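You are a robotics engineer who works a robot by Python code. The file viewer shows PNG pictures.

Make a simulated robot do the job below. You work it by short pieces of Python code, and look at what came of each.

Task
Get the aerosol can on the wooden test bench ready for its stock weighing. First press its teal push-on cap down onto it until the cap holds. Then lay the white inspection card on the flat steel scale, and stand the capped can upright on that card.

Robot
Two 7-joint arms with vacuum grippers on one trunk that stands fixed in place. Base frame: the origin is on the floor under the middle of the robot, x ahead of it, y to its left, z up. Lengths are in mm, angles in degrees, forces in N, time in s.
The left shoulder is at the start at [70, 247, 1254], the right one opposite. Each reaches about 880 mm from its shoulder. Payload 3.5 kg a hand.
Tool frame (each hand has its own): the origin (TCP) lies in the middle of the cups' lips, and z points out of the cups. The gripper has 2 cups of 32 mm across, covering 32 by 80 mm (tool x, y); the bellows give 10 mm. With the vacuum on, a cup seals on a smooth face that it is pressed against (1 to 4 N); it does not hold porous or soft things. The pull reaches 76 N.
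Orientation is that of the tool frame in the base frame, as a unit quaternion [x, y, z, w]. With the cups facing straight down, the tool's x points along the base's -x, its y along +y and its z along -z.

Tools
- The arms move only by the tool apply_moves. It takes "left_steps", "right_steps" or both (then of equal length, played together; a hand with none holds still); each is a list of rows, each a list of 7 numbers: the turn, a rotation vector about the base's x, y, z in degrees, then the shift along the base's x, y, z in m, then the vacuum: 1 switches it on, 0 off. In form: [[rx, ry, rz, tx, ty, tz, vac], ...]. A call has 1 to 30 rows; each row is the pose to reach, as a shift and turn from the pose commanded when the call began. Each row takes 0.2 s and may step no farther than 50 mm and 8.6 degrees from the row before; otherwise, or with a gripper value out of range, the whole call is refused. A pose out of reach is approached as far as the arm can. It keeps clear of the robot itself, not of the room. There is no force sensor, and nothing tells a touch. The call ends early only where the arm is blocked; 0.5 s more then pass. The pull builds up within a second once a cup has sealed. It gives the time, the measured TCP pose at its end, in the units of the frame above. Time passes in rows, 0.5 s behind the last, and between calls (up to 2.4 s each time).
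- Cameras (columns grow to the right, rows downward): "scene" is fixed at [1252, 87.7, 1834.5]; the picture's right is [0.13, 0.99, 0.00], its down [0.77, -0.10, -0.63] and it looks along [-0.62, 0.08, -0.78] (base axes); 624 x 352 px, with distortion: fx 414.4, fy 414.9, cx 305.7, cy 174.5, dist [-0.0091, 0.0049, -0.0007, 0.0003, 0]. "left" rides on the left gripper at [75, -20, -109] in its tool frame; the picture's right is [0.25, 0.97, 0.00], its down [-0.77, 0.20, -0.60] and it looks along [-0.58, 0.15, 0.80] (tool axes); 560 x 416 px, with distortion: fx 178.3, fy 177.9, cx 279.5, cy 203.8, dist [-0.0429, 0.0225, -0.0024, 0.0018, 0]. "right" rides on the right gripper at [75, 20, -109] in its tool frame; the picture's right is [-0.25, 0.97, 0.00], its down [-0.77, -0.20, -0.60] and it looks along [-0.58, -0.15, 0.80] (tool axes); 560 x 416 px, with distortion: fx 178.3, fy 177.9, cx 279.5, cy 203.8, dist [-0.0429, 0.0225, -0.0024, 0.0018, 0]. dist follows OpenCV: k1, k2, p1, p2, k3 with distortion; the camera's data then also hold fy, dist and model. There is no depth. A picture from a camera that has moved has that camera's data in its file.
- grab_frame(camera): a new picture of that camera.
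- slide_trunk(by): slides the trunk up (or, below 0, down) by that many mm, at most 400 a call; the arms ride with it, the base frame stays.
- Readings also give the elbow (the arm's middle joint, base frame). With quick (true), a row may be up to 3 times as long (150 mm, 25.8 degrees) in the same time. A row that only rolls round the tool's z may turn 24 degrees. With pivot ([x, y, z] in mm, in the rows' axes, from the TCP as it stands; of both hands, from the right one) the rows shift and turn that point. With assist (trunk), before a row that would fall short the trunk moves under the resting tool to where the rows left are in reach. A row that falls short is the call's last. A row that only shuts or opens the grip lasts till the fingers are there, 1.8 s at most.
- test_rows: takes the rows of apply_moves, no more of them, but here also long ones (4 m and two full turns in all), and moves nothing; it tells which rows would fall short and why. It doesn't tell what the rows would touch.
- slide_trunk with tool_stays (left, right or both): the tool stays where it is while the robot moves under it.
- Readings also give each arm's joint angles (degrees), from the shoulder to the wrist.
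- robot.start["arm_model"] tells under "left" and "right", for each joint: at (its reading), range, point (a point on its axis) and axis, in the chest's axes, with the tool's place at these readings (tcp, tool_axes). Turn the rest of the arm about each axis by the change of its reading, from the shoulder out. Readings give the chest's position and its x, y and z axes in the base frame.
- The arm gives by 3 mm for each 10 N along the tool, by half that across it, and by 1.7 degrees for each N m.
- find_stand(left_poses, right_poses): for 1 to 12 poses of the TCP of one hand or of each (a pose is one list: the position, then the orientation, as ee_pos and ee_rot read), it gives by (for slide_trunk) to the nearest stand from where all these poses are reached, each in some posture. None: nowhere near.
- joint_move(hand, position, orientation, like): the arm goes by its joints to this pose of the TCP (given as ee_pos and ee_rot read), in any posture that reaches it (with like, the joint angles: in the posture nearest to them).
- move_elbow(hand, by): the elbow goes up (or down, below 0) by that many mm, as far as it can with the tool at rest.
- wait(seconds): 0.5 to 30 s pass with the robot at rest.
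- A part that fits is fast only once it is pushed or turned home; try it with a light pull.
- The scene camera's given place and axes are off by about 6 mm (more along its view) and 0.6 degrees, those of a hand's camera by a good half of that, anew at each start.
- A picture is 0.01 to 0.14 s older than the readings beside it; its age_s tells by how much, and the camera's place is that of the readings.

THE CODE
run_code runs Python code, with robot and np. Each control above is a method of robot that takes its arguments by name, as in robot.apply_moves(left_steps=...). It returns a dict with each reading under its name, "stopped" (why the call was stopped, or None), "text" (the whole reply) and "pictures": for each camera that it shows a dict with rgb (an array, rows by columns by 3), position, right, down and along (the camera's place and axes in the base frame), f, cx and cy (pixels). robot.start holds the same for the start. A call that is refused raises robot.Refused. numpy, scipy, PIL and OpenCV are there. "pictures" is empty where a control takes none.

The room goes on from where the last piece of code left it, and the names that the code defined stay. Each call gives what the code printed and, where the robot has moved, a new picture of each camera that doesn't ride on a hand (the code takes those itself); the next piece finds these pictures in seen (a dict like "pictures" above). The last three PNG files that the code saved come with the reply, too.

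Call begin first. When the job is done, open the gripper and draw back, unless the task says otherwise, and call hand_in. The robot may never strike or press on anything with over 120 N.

Request:
begin()

```text
The code runs in /workdir/runs/start0.
time: 0.0
left_ee_pos: [499.5, 380.3, 1229.8]
left_ee_rot: [0.0, 1.0, 0.0, -0.001]
left_joint angles: [154.8, -4.6, -33.4, 101.8, -30.9, -54.9, -3.3]
left_elbow: [244.0, 238.4, 1565.9]
right_ee_pos: [458.7, 4.4, 1283.9]
right_ee_rot: [-0.001, 1.0, 0.0, 0.0]
right_joint angles: [147.5, 0.3, 62.5, 89.1, 64.2, -57.9, -2.0]
right_elbow: [271.9, -220.6, 1550.6]
trunk travel left (down, up): [-750.0, 90.0]
chest position: [1.3, 0.6, 1254.1]
chest axes: [[1.0, 0.0004, -0.0001], [-0.0004, 1.0, -0.0001], [0.0001, 0.0001, 1.0]]
at 0 s; pictures: scene
```

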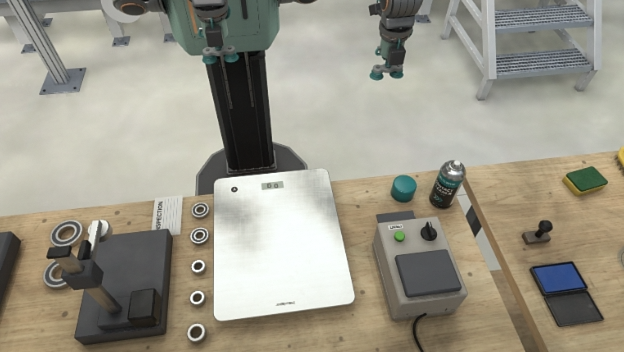

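```python
import cv2, json
from PIL import Image
print(robot.start.keys())
print(robot.start['arm_model'])
def save(p,name,s=2):
    im=Image.fromarray(p['rgb']); im=im.resize((im.width*s,im.height*s),Image.LANCZOS); im.save(name)
P={}
for c in ['scene','left','right']:
    r=robot.grab_frame(camera=c)
    p=r['pictures'][c]; P[c]=p
    print(c,{k:v for k,v in p.items() if k!='rgb'})
    save(p,c+'.png',3 if c=='scene' else 2)
print(r['text'])
```

```text
dict_keys(['stopped', 'text', 'time', 'left_ee_pos', 'left_ee_rot', 'left_joint angles', 'left_elbow', 'right_ee_pos', 'right_ee_rot', 'right_joint angles', 'right_elbow', 'trunk travel left (down, up)', 'chest position', 'chest axes', 'pictures', 'arm_model'])
{'left': {'at': [154.83, -4.64, -33.35, 101.82, -30.9, -54.92, -3.26], 'range': [[-66.0, 170.0], [-23.0, 147.0], [-147.0, 147.0], [2.0, 144.0], [-84.0, 84.0], [-115.0, 115.0], [-172.0, 172.0]], 'point': [[69.8, 174.0, 0.1], [69.8, 246.5, 0.1], [115.3, 237.9, 96.8], [245.3, 234.6, 312.6], [435.2, 377.2, 211.8], [498.6, 380.9, 167.2], [498.7, 380.9, 112.2]], 'axis': [[0.0, -1.0, -0.0001], [-0.9051, -0.0001, 0.4253], [-0.4239, 0.0811, -0.9021], [-0.4689, 0.8325, 0.2951], [0.5736, 0.0329, 0.8185], [0.0573, -0.9984, -0.0001], [-0.0002, -0.0001, 1.0]], 'slides': [False, False, False, False, False, False, False], 'tcp': [498.7, 380.9, -22.8], 'tool_axes': [[-1.0, -0.0005, -0.0002], [-0.0005, 1.0, 0.0001], [0.0002, 0.0001, -1.0]]}, 'right': {'at': [147.53, 0.27, 62.53, 89.12, 64.18, -57.93, -1.99], 'range': [[-66.0, 170.0], [-23.0, 147.0], [-147.0, 147.0], [2.0, 144.0], [-84.0, 84.0], [-115.0, 115.0], [-172.0, 172.0]], 'point': [[69.8, -174.4, 0.1], [69.8, -246.9, 0.0], [127.4, -247.4, 90.5], [273.7, -221.0, 293.9], [392.6, 5.5, 261.1], [458.4, 3.3, 219.9], [458.4, 3.3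, 164.9]], 'axis': [[0.0, -1.0, -0.0001], [0.8438, 0.0001, -0.5367], [0.5367, -0.0049, 0.8438], [-0.7475, 0.4612, 0.4781], [-0.5306, 0.0185, -0.8474], [-0.0342, -0.9994, -0.0004], [0.0, 0.0004, -1.0]], 'slides': [False, False, False, False, False, False, False], 'tcp': [458.4, 3.4, 29.9], 'tool_axes': [[-1.0, -0.0004, 0.0], [-0.0004, 1.0, 0.0004], [0.0, 0.0004, -1.0]]}}
scene {'position': array([1252. ,   87.7, 1834.5]), 'right': array([0.1335, 0.991 , 0.    ]), 'down': array([ 0.7722, -0.1041, -0.6268]), 'along': array([-0.6212,  0.0837, -0.7792]), 'f': 414.4, 'cx': 305.7, 'cy': 174.5, 'fy': 414.9, 'dist': array([-0.0091,  0.0049, -0.0007,  0.0003,  0.    ]), 'model': 'radial', 'age_s': 0.027}
left {'position': array([ 424.3,  362.2, 1337.9]), 'right': array([-2.535e-01,  9.673e-01, -2.000e-04]), 'down': array([0.7712, 0.2023, 0.6035]), 'along': array([ 0.5839,  0.1529, -0.7973]), 'f': 178.3, 'cx': 279.5, 'cy': 203.8, 'fy': 177.9, 'dist': array([-0.0429,  0.0225, -0.0024,  0.0018,  0.    ]), 'model': 'radial', 'age_s': 0.023}
right {'position': array([ 383.6,   23.5, 1392.2]), 'right': array([ 0.2522,  0.9677, -0.0015]), 'down': array([ 0.7704, -0.1999,  0.6054]), 'along': array([ 0.5855, -0.154 , -0.7959]), 'f': 178.3, 'cx': 279.5, 'cy': 203.8, 'fy': 177.9, 'dist': array([-0.0429,  0.0225, -0.0024,  0.0018,  0.    ]), 'model': 'radial', 'age_s': 0.043}
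taken
at 0 s; pictures: scene.png, left.png, right.png
```

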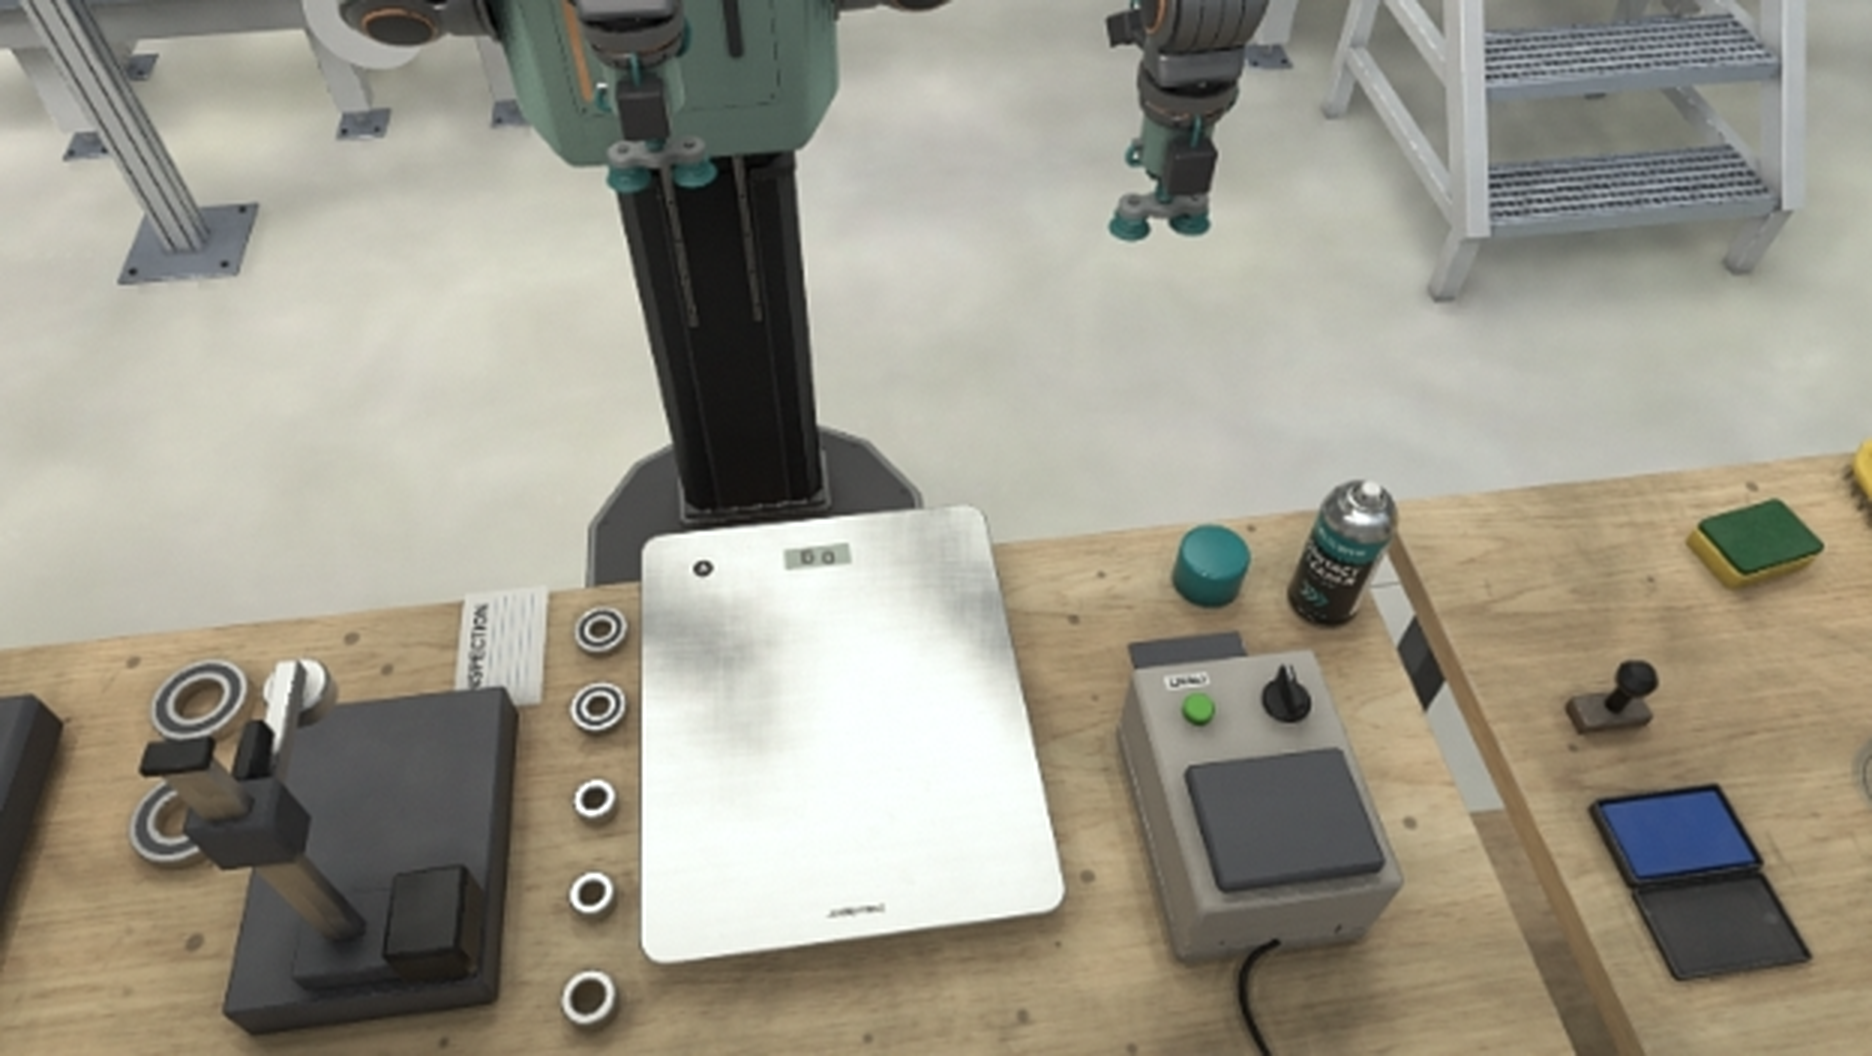

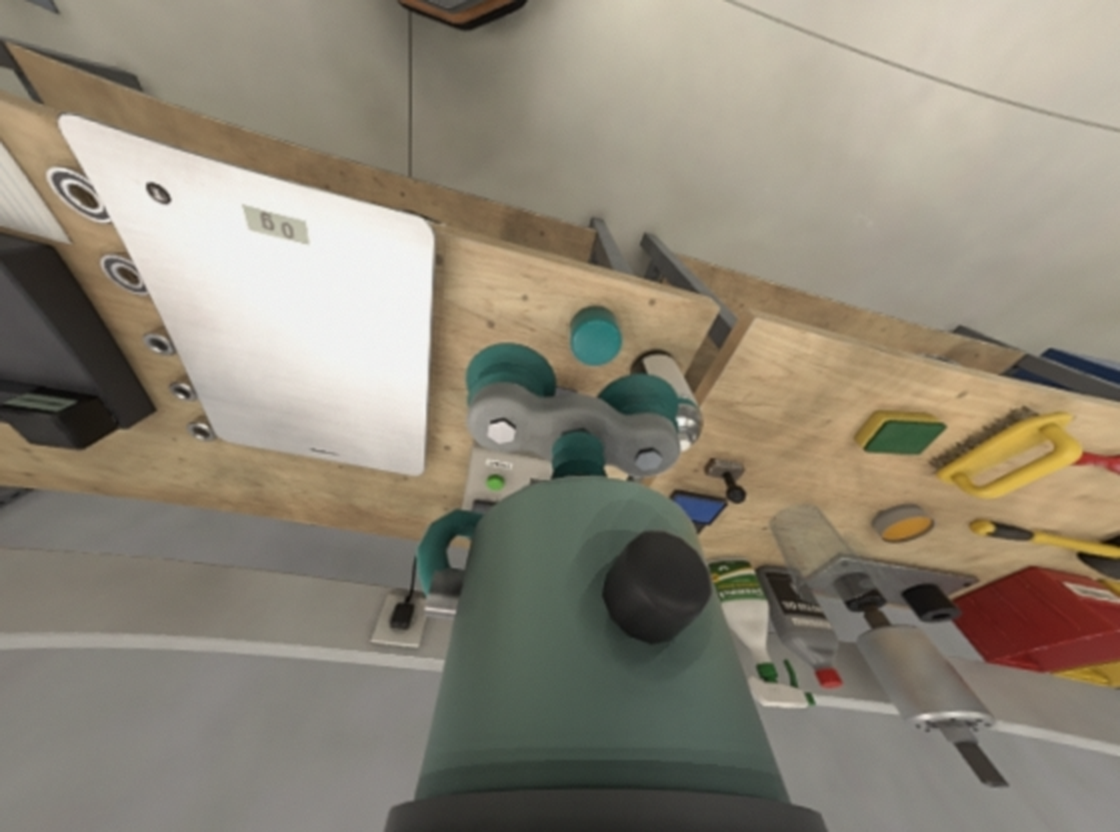

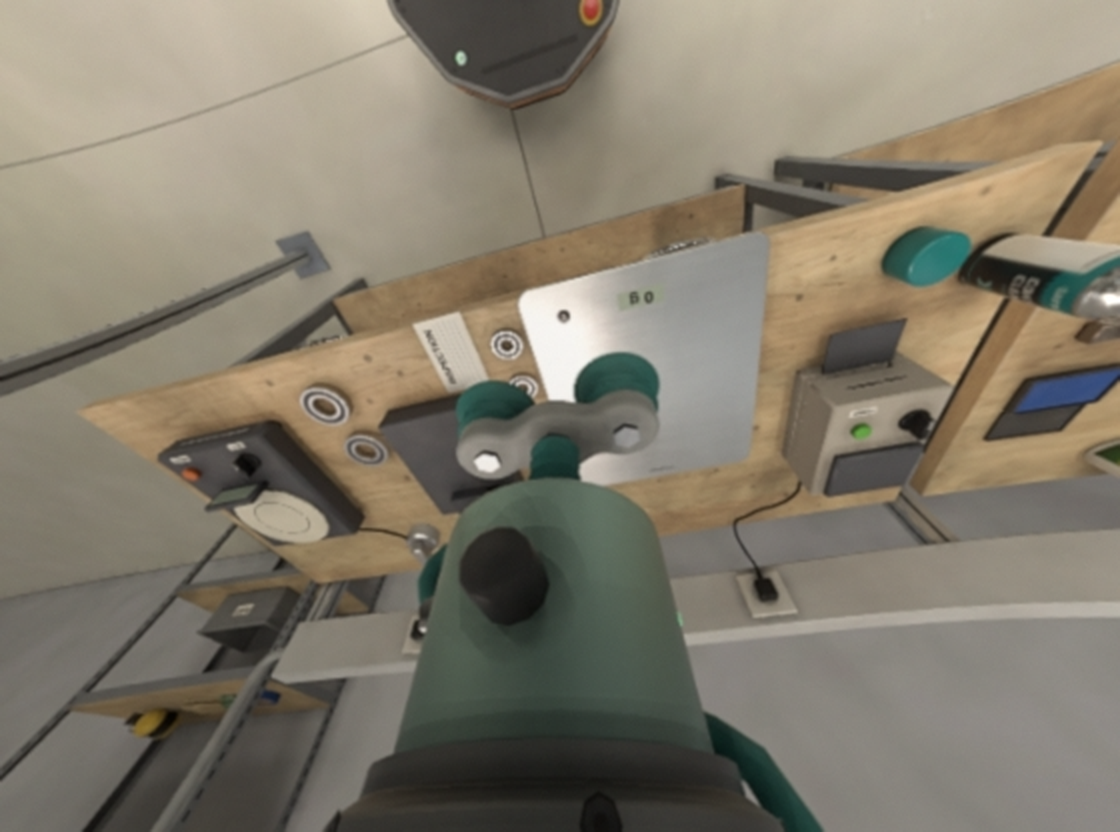

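```python
from scipy.spatial.transform import Rotation as Rot
def KD(p):
    return np.array([[p['f'],0,p['cx']],[0,p['fy'],p['cy']],[0,0,1.]]),np.array(p['dist'],float)
def Rm(p):
    M=np.array([p['right'],p['down'],p['along']],float).T
    U,S,Vt=np.linalg.svd(M); return U@Vt
def ray(p,u,v):
    K,D=KD(p)
    x=cv2.undistortPointsIter(np.array([[[u,v]]],float),K,D,None,None,(3,100,1e-9))[0,0] if hasattr(cv2,'undistortPointsIter') else cv2.undistortPoints(np.array([[[u,v]]],float),K,D)[0,0]
    d=Rm(p)@np.array([x[0],x[1],1.]); return np.array(p['position'],float),d/np.linalg.norm(d)
def proj(p,X):
    K,D=KD(p); X=np.atleast_2d(X).astype(float)
    Xc=(X-p['position'])@Rm(p)
    return cv2.projectPoints(Xc,np.zeros(3),np.zeros(3),K,D)[0][:,0]
def tri(obs):
    A=np.zeros((3,3));b=np.zeros(3);rs=[]
    for p,u,v in obs:
        o,d=ray(p,u,v);M=np.eye(3)-np.outer(d,d);A+=M;b+=M@o;rs.append((o,M))
    X=np.linalg.solve(A,b)
    return X.round(1),[round(float(np.linalg.norm(M@(X-o))),1) for o,M in rs]
def onz(p,u,v,z):
    o,d=ray(p,u,v); return (o+d*(z-o[2])/d[2]).round(1)
def S(u,v,s): return ((u+.5)/s-.5,(v+.5)/s-.5)
def crop(p,box,name,s=6):
    im=Image.fromarray(p['rgb']).crop(box); im=im.resize((im.width*s,im.height*s),Image.BICUBIC); im.save(name)
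sc,L,R=P['scene'],P['left'],P['right']
def T(s=None,l=None,r=None):
    o=[]
    if s:o.append((sc,*S(*s,3)))
    if l:o.append((L,*S(*l,2)))
    if r:o.append((R,*S(*r,2)))
    return tri(o)
print('cap top',T((1214,555),(597,342),(940,258)))
print('scale button',T((703,568),(158,193),(564,316)))
print('scale disp',T((817,556),(276,224),(641,298)))
print('scale logo',T((857,910),(324,451),(663,468)))
print('green',T((1198,708),(495,482),(861,432)))
print('bearing',T((601,629),(78,193),(506,344)))
print('card c',T((547,587),None,(460,312)))
print('card c',T((465,594),None,(414,324)))
print('card c',T((541,703),(70,242),None))
print('knot',T((1252,527),(652,301),(986,190)))
print('knot',T((1074,619),(490,324),(799,297)))
crop(sc,(370,140,490,230),'a.png',10)
crop(sc,(130,180,230,260),'b.png',10)
```

```text
cap top (array([609.4, 450.2, 935.3]), [4.7, 8.2, 6.5])
scale button (array([565.4, -14.8, 937.5]), [3.6, 5.7, 5.7])
scale disp (array([565.5,  88.2, 936.7]), [4.1, 6.4, 6.9])
scale logo (array([898. ,  90.9, 937. ]), [3.7, 7.4, 6.3])
green (array([ 807.9,  362.9, 1014.4]), [4.5, 8.7, 8.7])
bearing (array([ 598.3, -111.8,  910.2]), [2.6, 4.0, 5.3])
card c (array([ 538.6, -163.3,  905.6]), [1.5, 1.5])
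card c (array([ 537.7, -236.6,  906.9]), [0.8, 0.8])
card c (array([ 660.3, -160.5,  896.9]), [2.9, 2.9])
knot (array([555.6, 508.5, 897.1]), [4.1, 8.6, 9.8])
knot (array([637.7, 315.2, 896. ]), [4.5, 7.4, 8.1])
at 0 s; pictures: a.png, b.png
```

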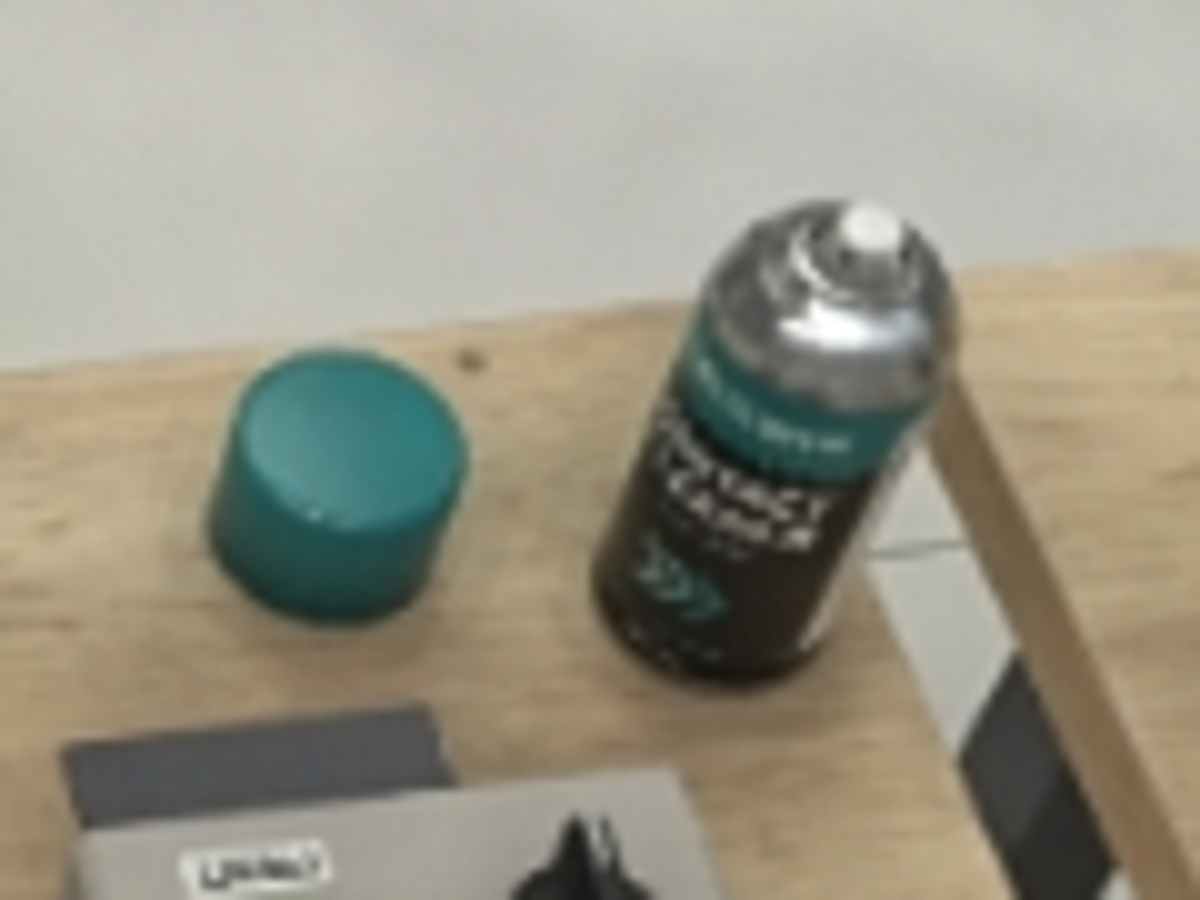

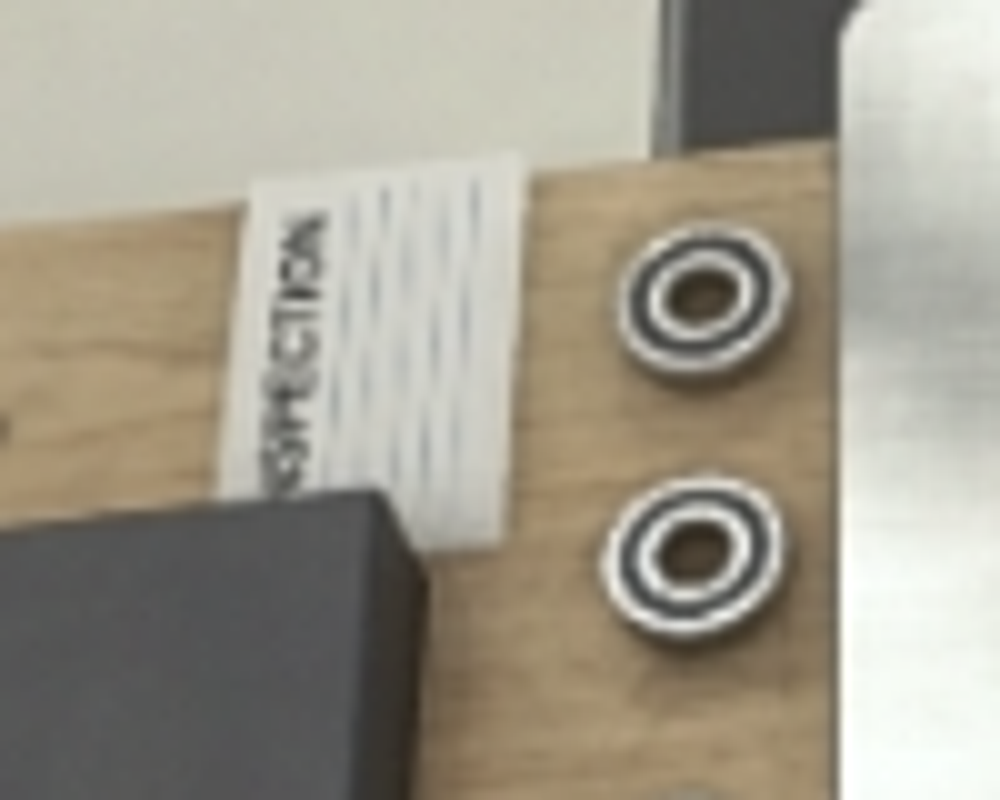

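```python
cur={}
def upd(r):
    for h in ['left','right']:
        if h+'_ee_pos' in r: cur[h]=(np.array(r[h+'_ee_pos'],float),Rot.from_quat(r[h+'_ee_rot']))
upd(robot.start)
cmd={h:cur[h] for h in cur}
vac={'left':0,'right':0}
DOWN=Rot.from_quat([0,1,0,0])
def ori(yaw=0,pitch=0,roll=0): return Rot.from_euler('z',yaw,degrees=True)*Rot.from_euler('y',pitch,degrees=True)*Rot.from_euler('x',roll,degrees=True)*DOWN
def rows(h,pos,R=None,step=35,astep=7,v=None,hold=0):
    p0,R0=cmd[h]; R=R0 if R is None else R
    d=np.array(pos,float)-p0; rv=(R*R0.inv()).as_rotvec(degrees=True)
    n=int(max(1,np.ceil(np.linalg.norm(d)/step),np.ceil(np.linalg.norm(rv)/astep)))
    v=vac[h] if v is None else v
    out=[list(map(float,[*(rv*i/n),*(d*i/n/1000),v])) for i in range(1,n+1)]
    return out+[out[-1]]*hold,R
def mv(h,pos,R=None,step=35,astep=7,v=None,hold=0,test=True,verbose=True):
    global last
    rs,R=rows(h,pos,R,step,astep,v,hold)
    assert len(rs)<=30,len(rs)
    r=robot.apply_moves(**{h+'_steps':rs}); last=r
    if v is not None: vac[h]=v
    cmd[h]=(np.array(pos,float),R); upd(r)
    e=cur[h][0]-cmd[h][0]; er=(cur[h][1]*R.inv()).as_rotvec(degrees=True)
    if verbose or r['stopped']: print(h,'at',cur[h][0],'err',e.round(1),er.round(2),'stopped',r['stopped'],'t',r['time'])
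    if r['stopped']: print(r['text'])
    return r
def tst(h,pos,R=None):
    rs,R=rows(h,pos,R); r=robot.test_rows(**{h+'_steps':rs}); print(r['text'])
V=[]
def look(h,name=None,s=2):
    r=robot.grab_frame(camera=h); p=r['pictures'][h]; p['hand']=h
    if h in cur: p['tcp']=cur[h]
    V.append(p)
    if name: save(p,name,s)
    print('view',len(V)-1,h)
    return p
for h in ['left','right']:
    P[h]['hand']=h; P[h]['tcp']=cur[h]; V.append(P[h])
tst('left',[690,480,1170],DOWN)
tst('left',[620,450,1170],ori(0,25))
print(robot.find_stand(left_poses=[[610,426,945,0,1,0,0],[640,530,1150,0,1,0,0],[640,530,1080,0,1,0,0],[730,70,1130,0,1,0,0]])['text'])
print(onz(sc,370+72,140+59,897), onz(sc,370+87,140+22.7,1070))
```

```text
every row is in reach
every row is in reach
by: None
[641.5 551.4 897. ] [ 655.3  538.3 1070. ]
at 0 s; pictures: scene
```

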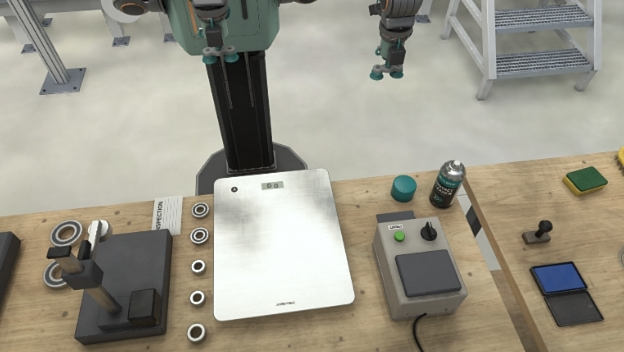

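```python
for q in [[610,426,945],[640,530,1150],[640,530,1080],[730,70,1130],[660,90,1130],[640,140,1130],[640,140,1150]]:
    print(q,robot.find_stand(left_poses=[q+[0,1,0,0]])['text'])
for yaw in [-90,-45,45,90]:
  for q in [[660,100,1130],[640,540,1130]]:
    print(yaw,q,robot.find_stand(left_poses=[q+list(map(float,ori(yaw).as_quat()))])['text'])
mv('left',[640,470,1170],DOWN)
look('left','a.png')
```

```text
[610, 426, 945] by: -100.0
[640, 530, 1150] by: 0.0
[640, 530, 1080] by: 0.0
[730, 70, 1130] by: None
[660, 90, 1130] by: 0.0
[640, 140, 1130] by: 0.0
[640, 140, 1150] by: 0.0
-90 [660, 100, 1130] by: 0.0
-90 [640, 540, 1130] by: 0.0
-45 [660, 100, 1130] by: 0.0
-45 [640, 540, 1130] by: 0.0
45 [660, 100, 1130] by: 0.0
45 [640, 540, 1130] by: 0.0
90 [660, 100, 1130] by: 0.0
90 [640, 540, 1130] by: 0.0
left at [ 637.7  471.2 1171.7] err [-2.3  1.2  1.7] [0.   0.11 0.11] stopped None t 1.9
view 2 left
at 2 s; pictures: scene, a.png
```

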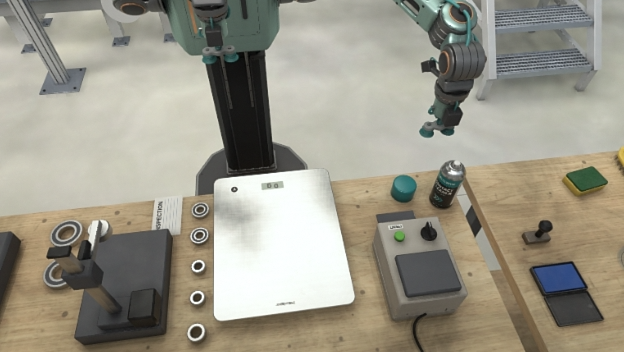

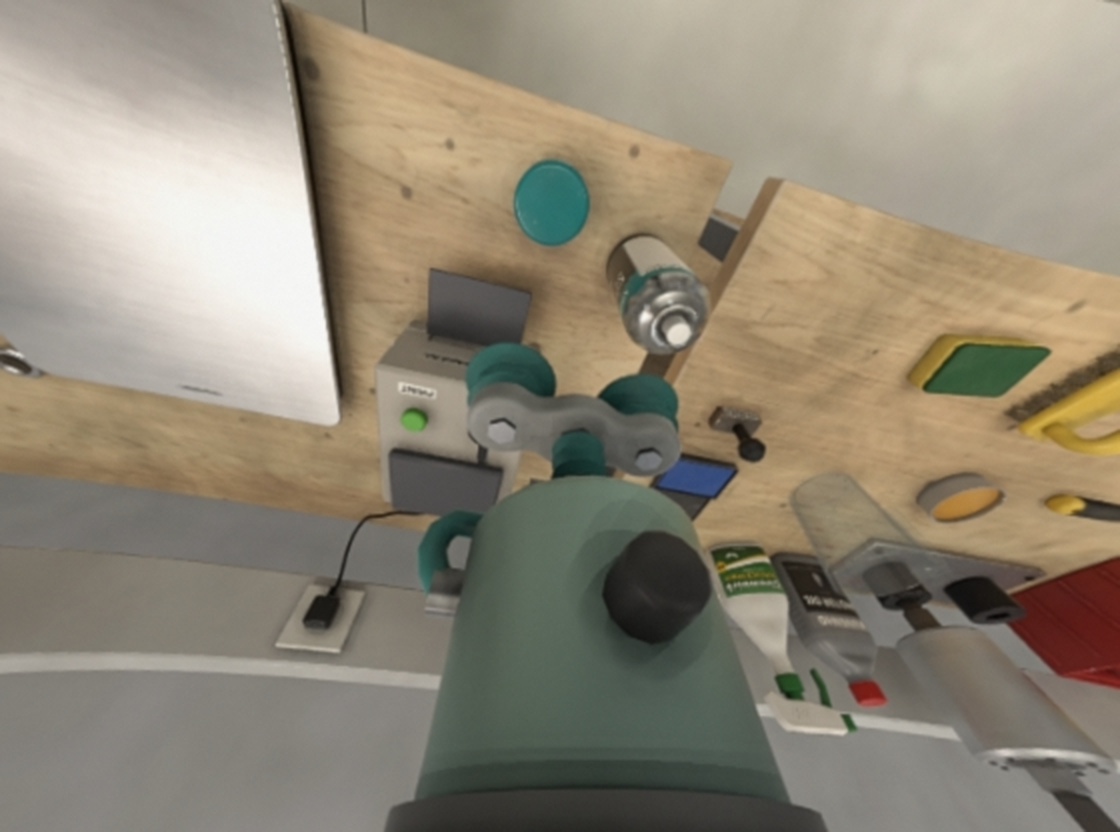

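```python
r=robot.wait(seconds=0.5); upd(r); print(r['text'])
plan=[([660,545,1150],ori(0)),([650,560,1150],ori(45)),([620,540,1150],ori(80)),([640,470,1150],ori(-50))]
for q,Rr in plan:
    tst('left',q,Rr)
ims=[]
for q,Rr in plan:
    mv('left',q,Rr,hold=2)
    p=look('left'); ims.append(p['rgb'])
Image.fromarray(np.vstack([np.hstack(ims[:2]),np.hstack(ims[2:])])).resize((1680,1248),Image.LANCZOS).save('a.png')
```

```text
time: 2.4
left_ee_pos: [639.2, 471.2, 1171.8]
left_ee_rot: [0.0, 1.0, 0.0, -0.001]
left_joint angles: [130.3, 14.0, -25.4, 60.8, -27.7, -66.5, -1.1]
left_elbow: [349.4, 345.8, 1453.5]
right_ee_pos: [457.7, 3.9, 1284.2]
right_ee_rot: [-0.001, 1.0, 0.0, 0.0]
right_joint angles: [147.5, 0.3, 62.5, 89.1, 64.2, -57.9, -2.0]
right_elbow: [271.9, -220.6, 1550.6]
trunk travel left (down, up): [-750.0, 90.0]
chest position: [1.3, 0.8, 1254.0]
chest axes: [[1.0, 0.0, -0.0002], [0.0, 1.0, -0.0003], [0.0002, 0.0003, 1.0]]
every row is in reach
every row is in reach
every row is in reach
every row is in reach
left at [ 659.4  544.8 1152.8] err [-0.6 -0.2  2.8] [0.   0.11 0.  ] stopped None t 3.6
view 3 left
left at [ 649.4  562.5 1151.7] err [-0.6  2.5  1.7] [0.   0.   0.43] stopped None t 5.5
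view 4 left
left at [ 617.4  541.2 1152.2] err [-2.6  1.2  2.2] [ 0.16 -0.01 -0.14] stopped None t 7.3
view 5 left
left at [ 639.9  470.3 1151.1] err [-0.1  0.3  1.1] [-0.42  0.19 -0.05] stopped None t 11.5
view 6 left
at 12 s; pictures: scene, a.png
```

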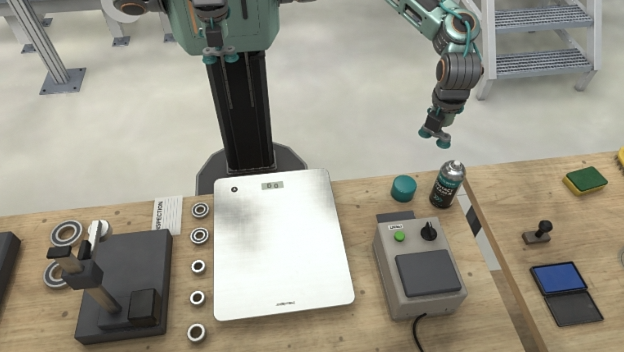

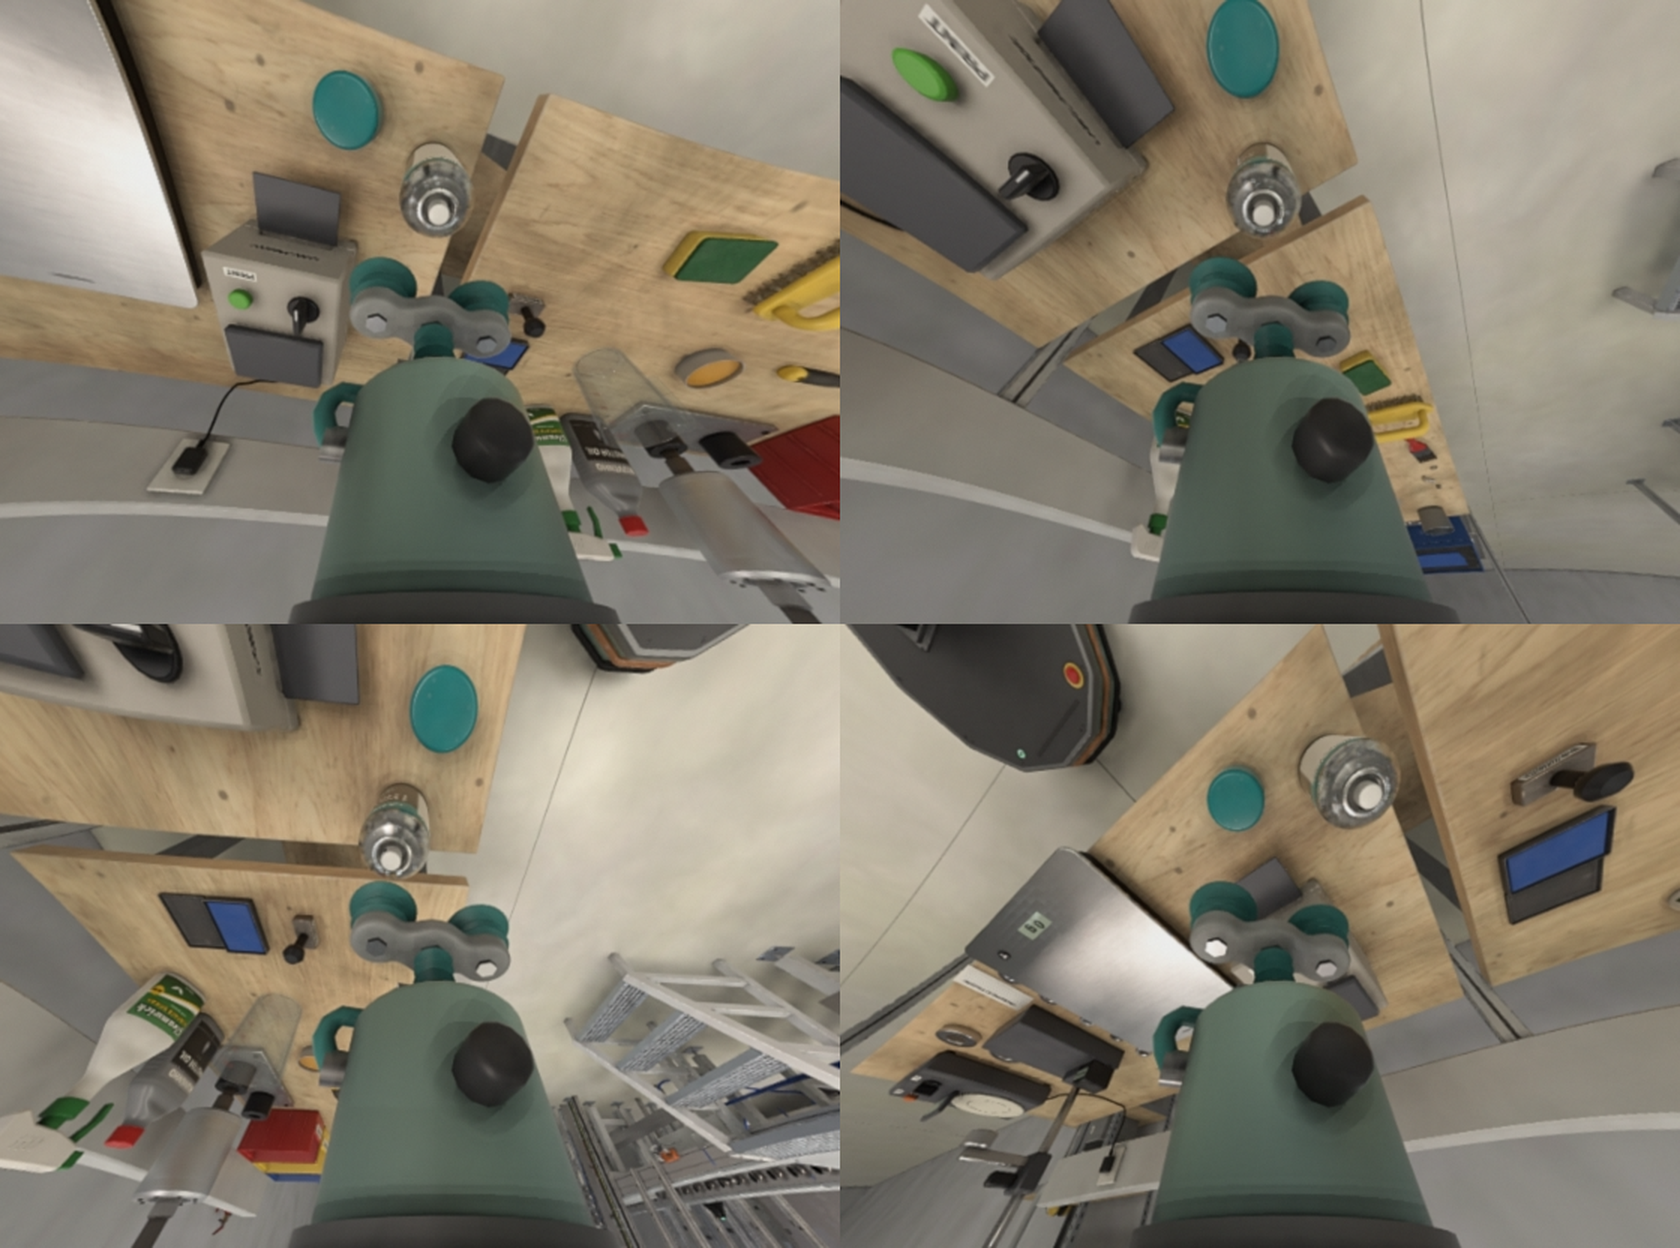

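```python
off=np.array([-1.0,1.0,1.8])
cmd['left']=(cmd['left'][0]+off,cmd['left'][1])
V[0]['cmd']=(np.array([499.5,380.3,1229.8])+off,DOWN)
V[2]['cmd']=(np.array([640,470,1170.])+off,DOWN)
for i,(q,Rr) in enumerate(plan): V[3+i]['cmd']=(np.array(q)+off,Rr)
noz={2:(677/2,330/2),3:(438/1.5,213/1.5),4:((1263-840)/1.5,214/1.5),5:(390/1.5,(860-624)/1.5),6:((1368-840)/1.5,(795-624)/1.5)}
print(tri([(V[i],*noz[i]) for i in noz]))
tiles=[]
for i in noz:
    u,v=[int(round(a)) for a in noz[i]]
    t=cv2.resize(V[i]['rgb'][v-40:v+24,u-36:u+28],None,fx=8,fy=8,interpolation=cv2.INTER_CUBIC); tiles.append(t); print(i,u-36,v-40)
tiles.append(tiles[0]*0)
Image.fromarray(np.vstack([np.hstack(tiles[:3]),np.hstack(tiles[3:])])).save('a.png')
```

```text
(array([ 644.5,  552.5, 1058.5]), [1.1, 2.4, 2.4, 3.7, 4.5])
2 302 125
3 256 102
4 246 103
5 224 117
6 316 74
at 12 s; pictures: a.png
```

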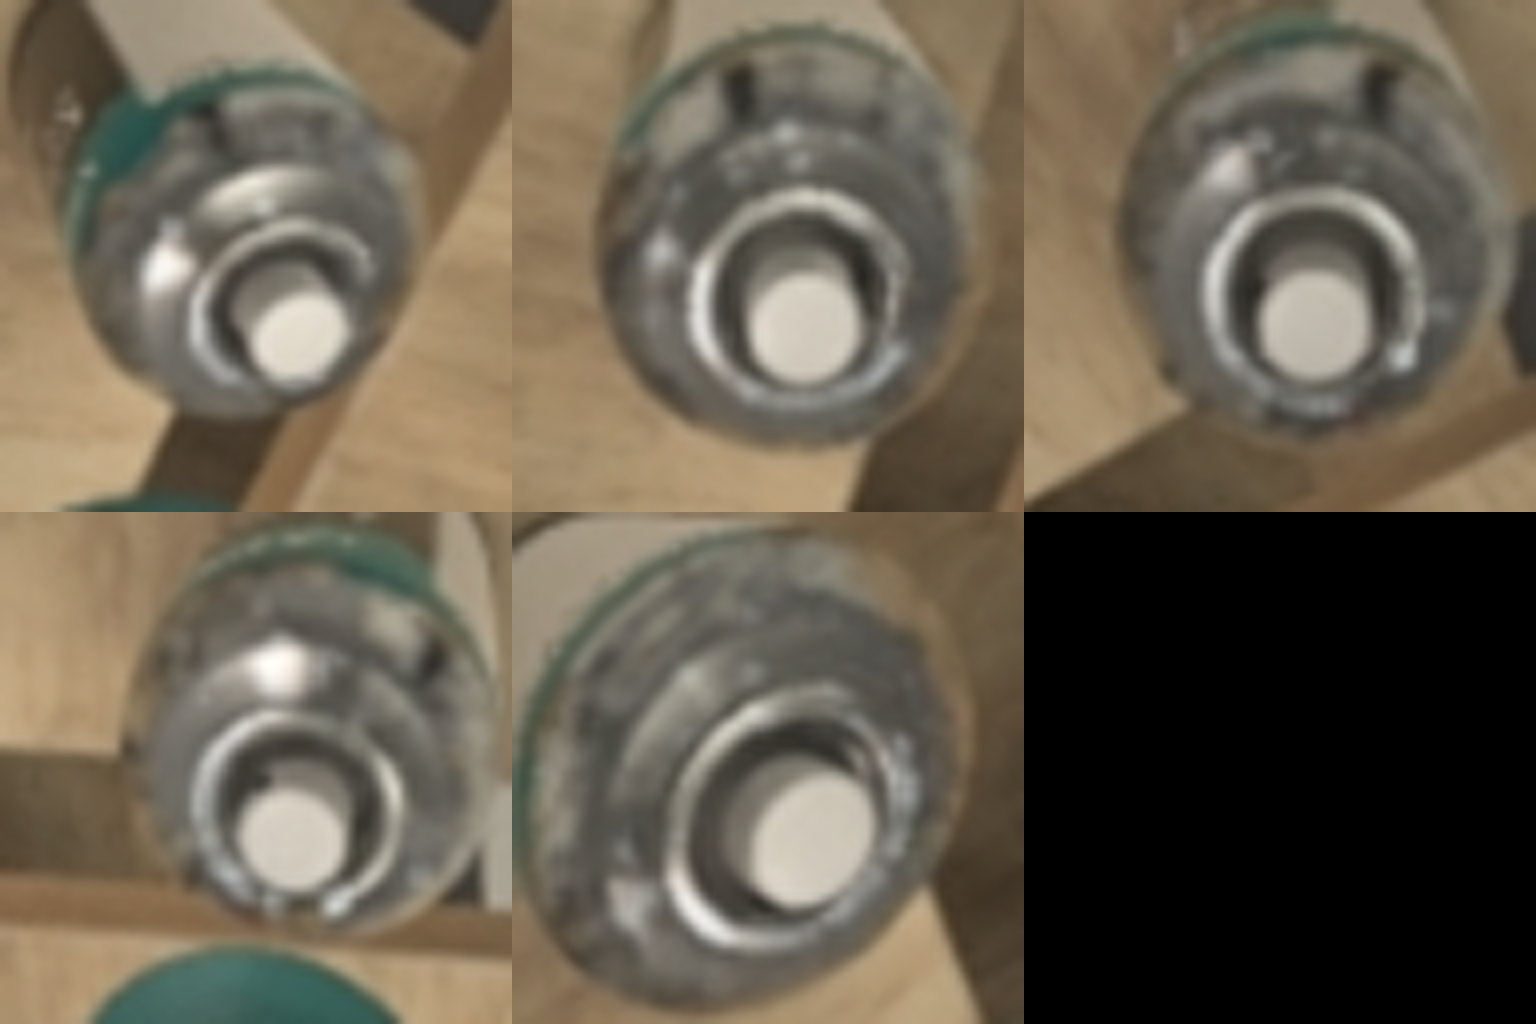

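```python
from scipy.optimize import least_squares
from scipy import ndimage as ndi
def c8(x0,y0,u,v): return (x0+(u+.5)/8-.5,y0+(v+.5)/8-.5)
obs={'noz':{2:c8(302,125,299,334),3:c8(256,102,804-512,328),4:c8(246,103,1314-1024,325),5:c8(224,117,293,839-512),6:c8(316,74,813-512,839-512)}}
def knot(p,u,v,r=6):
    g=p['rgb'].astype(float).mean(2)
    for it in range(3):
        ui,vi=int(round(u)),int(round(v))
        w=g[vi-r:vi+r+1,ui-r:ui+r+1]; bg=np.median(w); d=bg-ndi.gaussian_filter(w,0.7); d=np.clip(d-0.45*d.max(),0,None)
        lab,n=ndi.label(d>0); k=lab.flat[np.argmax(d)]; d=d*(lab==k)
        cy,cx=ndi.center_of_mass(d); u,v=ui-r+cx,vi-r+cy
    return (u,v)
def q(i,u,v):
    ox,oy={3:(0,0),4:(840,0),5:(0,624),6:(840,624)}[i]; return knot(V[i],(u-ox)/1.5,(v-oy)/1.5)
obs['k1']={0:knot(V[0],326,150.5,4),2:knot(V[2],317,75),3:q(3,419,66),4:q(4,1318,90),5:q(5,479,782),6:q(6,1251,713)}
obs['k2']={0:knot(V[0],245,162,4),2:knot(V[2],203,96),3:q(3,230,104)}
obs['k3']={0:knot(V[0],262,149,4),2:knot(V[2],225,72),3:q(3,260,62)}
obs['k4']={4:q(4,1131,254),5:q(5,223,795),6:q(6,1389,904)}
for k in obs: print(k,tri([(V[i],*obs[k][i]) for i in obs[k]]))
# nominal mount
def mount(h):
    Ms=[];ts=[]
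    for p in V:
        if p['hand']==h:
            t,Rr=p['tcp']; Ms.append(Rr.inv().as_matrix()@Rm(p)); ts.append(Rr.inv().apply(p['position']-t))
    return np.array(ts),Rot.from_matrix(np.array(Ms))
ts,Ms=mount('left'); print(ts.round(1)); print((Ms*Ms.mean().inv()).as_rotvec(degrees=True).round(2))
M0=Ms.mean(); t0=ts.mean(0)
def capedge(p,c):
    rgb=p['rgb'].astype(float); s=(rgb[...,1]-rgb[...,0])/(rgb[...,1]+rgb[...,0]+1)
    pts=[]
    for a in np.linspace(0,2*np.pi,48,endpoint=False):
        rr=np.arange(0,55,0.1); u=c[0]+rr*np.cos(a); v=c[1]+rr*np.sin(a)
        d=ndi.map_coordinates(rgb[...,0]-rgb[...,1],[v,u],order=1,mode='nearest')
        k=np.argmax(d>0)
        if k<30 or k>500: continue
        lo=d[k-25];hi=d[min(k+25,len(d)-1)]; kk=k-25+np.argmax(d[k-25:]>(lo+hi)/2)
        if 2<v[kk]<413: pts.append((u[kk],v[kk]))
    return np.array(pts)
CE={i:capedge(V[i],proj(V[i],[609,450,940])[0]) for i in [2,3,4,5,6]}
for i in CE: print(i,len(CE[i]))
```

```text
noz (array([ 644.4,  552.2, 1061.4]), [0.8, 2.4, 2.4, 4.6, 4.8])
k1 (array([554.6, 513.5, 901.7]), [2.9, 1.3, 2.2, 3.2, 5.8, 5.9])
k2 (array([636.6, 322.6, 897.2]), [1.3, 0.4, 0.9])
k3 (array([590.5, 358.8, 896.8]), [1.4, 0.4, 1.0])
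k4 (array([865.7, 549. , 902.8]), [2.0, 3.9, 5.3])
[[  75.4  -18.1 -107.9]
 [  73.2  -20.2 -106.7]
 [  74.   -20.1 -106.9]
 [  76.   -22.1 -107.7]
 [  74.6  -22.6 -108. ]
 [  74.7  -19.3 -106.5]]
[[ 0.05 -0.05 -0.06]
 [ 0.03 -0.1   0.01]
 [ 0.03 -0.12 -0.11]
 [-0.01  0.04  0.13]
 [ 0.01  0.13 -0.08]
 [-0.11  0.09  0.1 ]]
2 48
3 48
4 42
5 48
6 48
at 12 s; pictures: none, as the robot has not moved
```

```python
t0=np.array([75,-20,-109.])
def campose(p,mt,dv=np.zeros(6),M0=M0,t0=t0):
    t,Rr=p['cmd']; Rr=Rot.from_rotvec(dv[3:],degrees=True)*Rr
    M=(Rr*Rot.from_rotvec(mt[3:],degrees=True)*M0).as_matrix()
    pp=dict(p); pp['position']=t+dv[:3]+Rr.apply(t0+mt[:3]); pp['right'],pp['down'],pp['along']=M.T
    return pp
def rays(p,uv):
    K,D=KD(p); x=cv2.undistortPoints(np.array(uv,float).reshape(-1,1,2),K,D)[:,0]
    for _ in range(3):
        back=cv2.projectPoints(np.c_[x,np.ones(len(x))],np.zeros(3),np.zeros(3),K,D)[0][:,0]
        x=x+(np.array(uv).reshape(-1,2)-back)/np.array([K[0,0],K[1,1]])
    return np.c_[x,np.ones(len(x))]@Rm(p).T
def onzs(p,uv,z):
    d=rays(p,uv); o=p['position']; return o+d*((z-o[2])/d[:,2])[:,None]
def cylres(p,uv,c,r,z0,z1):
    a=onzs(p,uv,z0)[:,:2]-c; b=onzs(p,uv,z1)[:,:2]-c
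    t=np.clip(-(a*(b-a)).sum(1)/((b-a)**2).sum(1),0,1)
    return np.linalg.norm(a+(b-a)*t[:,None],axis=1)-r
names=list(obs); vids=[0,2,3,4,5,6]
x0=np.r_[np.zeros(6),np.concatenate([tri([(V[i],*obs[k][i]) for i in obs[k]])[0] for k in names]),[609,450,28,943],np.zeros(6*len(vids))]
def res(x):
    mt=x[:6]; X=x[6:6+3*len(names)].reshape(-1,3); cp=x[6+3*len(names):10+3*len(names)]; dv=x[10+3*len(names):].reshape(-1,6)
    C={i:campose(V[i],mt,dv[j]) for j,i in enumerate(vids)}
    out=[mt[:3]/4,mt[3:]/0.5,(dv[:,:3]/0.5).ravel(),(dv[:,3:]/0.12).ravel(),(X[1:,2]-X[1:,2].mean())/0.3]
    for k,Xk in zip(names,X):
        for i in obs[k]: out.append((proj(C[i],Xk)[0]-obs[k][i])/0.3)
    for i in CE: out.append(cylres(C[i],CE[i],cp[:2],cp[2],X[1:,2].mean(),cp[3])/1.2)
    return np.concatenate(out)
sol=least_squares(res,x0,loss='soft_l1'); x=sol.x
sd=np.sqrt(np.diag(np.linalg.inv(sol.jac.T@sol.jac)))
np.set_printoptions(suppress=True,precision=2,linewidth=160)
print('mount',x[:6],sd[:6]); n=len(names)
print(x[6:6+3*n].reshape(-1,3),sd[6:9]); print('cap',x[6+3*n:10+3*n],sd[6+3*n:10+3*n]); print(x[10+3*n:].reshape(-1,6)); print(sol.cost,len(sol.fun))
MT=x[:6].copy()
```

```text
mount [-2.15 -4.56  0.05  0.21 -0.07 -0.17] [0.88 0.73 4.   0.13 0.16 0.26]
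[[ 647.46  551.49 1057.16]
 [ 556.28  510.57  898.33]
 [ 638.76  316.82  898.36]
 [ 592.46  353.23  898.34]
 [ 872.91  549.36  898.36]] [0.61 0.61 4.42]
cap [610.65 450.    32.03 938.97] [0.56 0.62 0.26 4.66]
[[ 0.   -0.04 -0.04 -0.02  0.   -0.  ]
 [-0.23  0.31  0.1   0.06  0.07  0.01]
 [ 0.05 -0.08  0.17 -0.03  0.    0.01]
 [ 0.18 -0.01 -0.09  0.   -0.04  0.25]
 [-0.02 -0.01  0.18  0.02  0.   -0.05]
 [ 0.   -0.12 -0.37 -0.01 -0.01 -0.06]]
13.743574663253927 320
at 12 s; pictures: none, as the robot has not moved
```

```python
def mvl(h,q,Rr,**k):
    rs,_=rows(h,q,Rr); t=robot.test_rows(**{h+'_steps':rs})['text']
    if 'every row is in reach' not in t: print('NOT OK',q,t); return None
    mv(h,q,Rr,hold=2,**k); p=look(h); p['cmd']=cmd[h]; return p
ims=[]
for q_,Rr in [([600,500,1140],ori(0,-25)),([560,510,1100],ori(0,-55)),([560,540,1050],ori(0,-70)),([580,470,1130],ori(0,-20,30))]:
    p=mvl('left',q_,Rr)
    ims.append(p['rgb'] if p else np.zeros((416,560,3),np.uint8))
Image.fromarray(np.vstack([np.hstack(ims[:2]),np.hstack(ims[2:])])).resize((1680,1248),Image.LANCZOS).save('a.png')
```

```text
left at [ 600.4  500.4 1138. ] err [ 0.4  0.4 -2. ] [ 0.09 -0.07  0.14] stopped None t 14.0
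view 7 left
left at [ 560.6  510.5 1098.9] err [ 0.6  0.5 -1.1] [-0.16 -0.18  0.31] stopped None t 15.8
view 8 left
left at [ 561.3  539.2 1048.9] err [ 1.3 -0.8 -1.1] [ 0.04 -0.21 -0.25] stopped None t 17.2
view 9 left
left at [ 580.2  469.3 1130.3] err [ 0.2 -0.7  0.3] [ 0.05 -0.22 -0.17] stopped None t 19.8
view 10 left
at 20 s; pictures: scene, a.png
```

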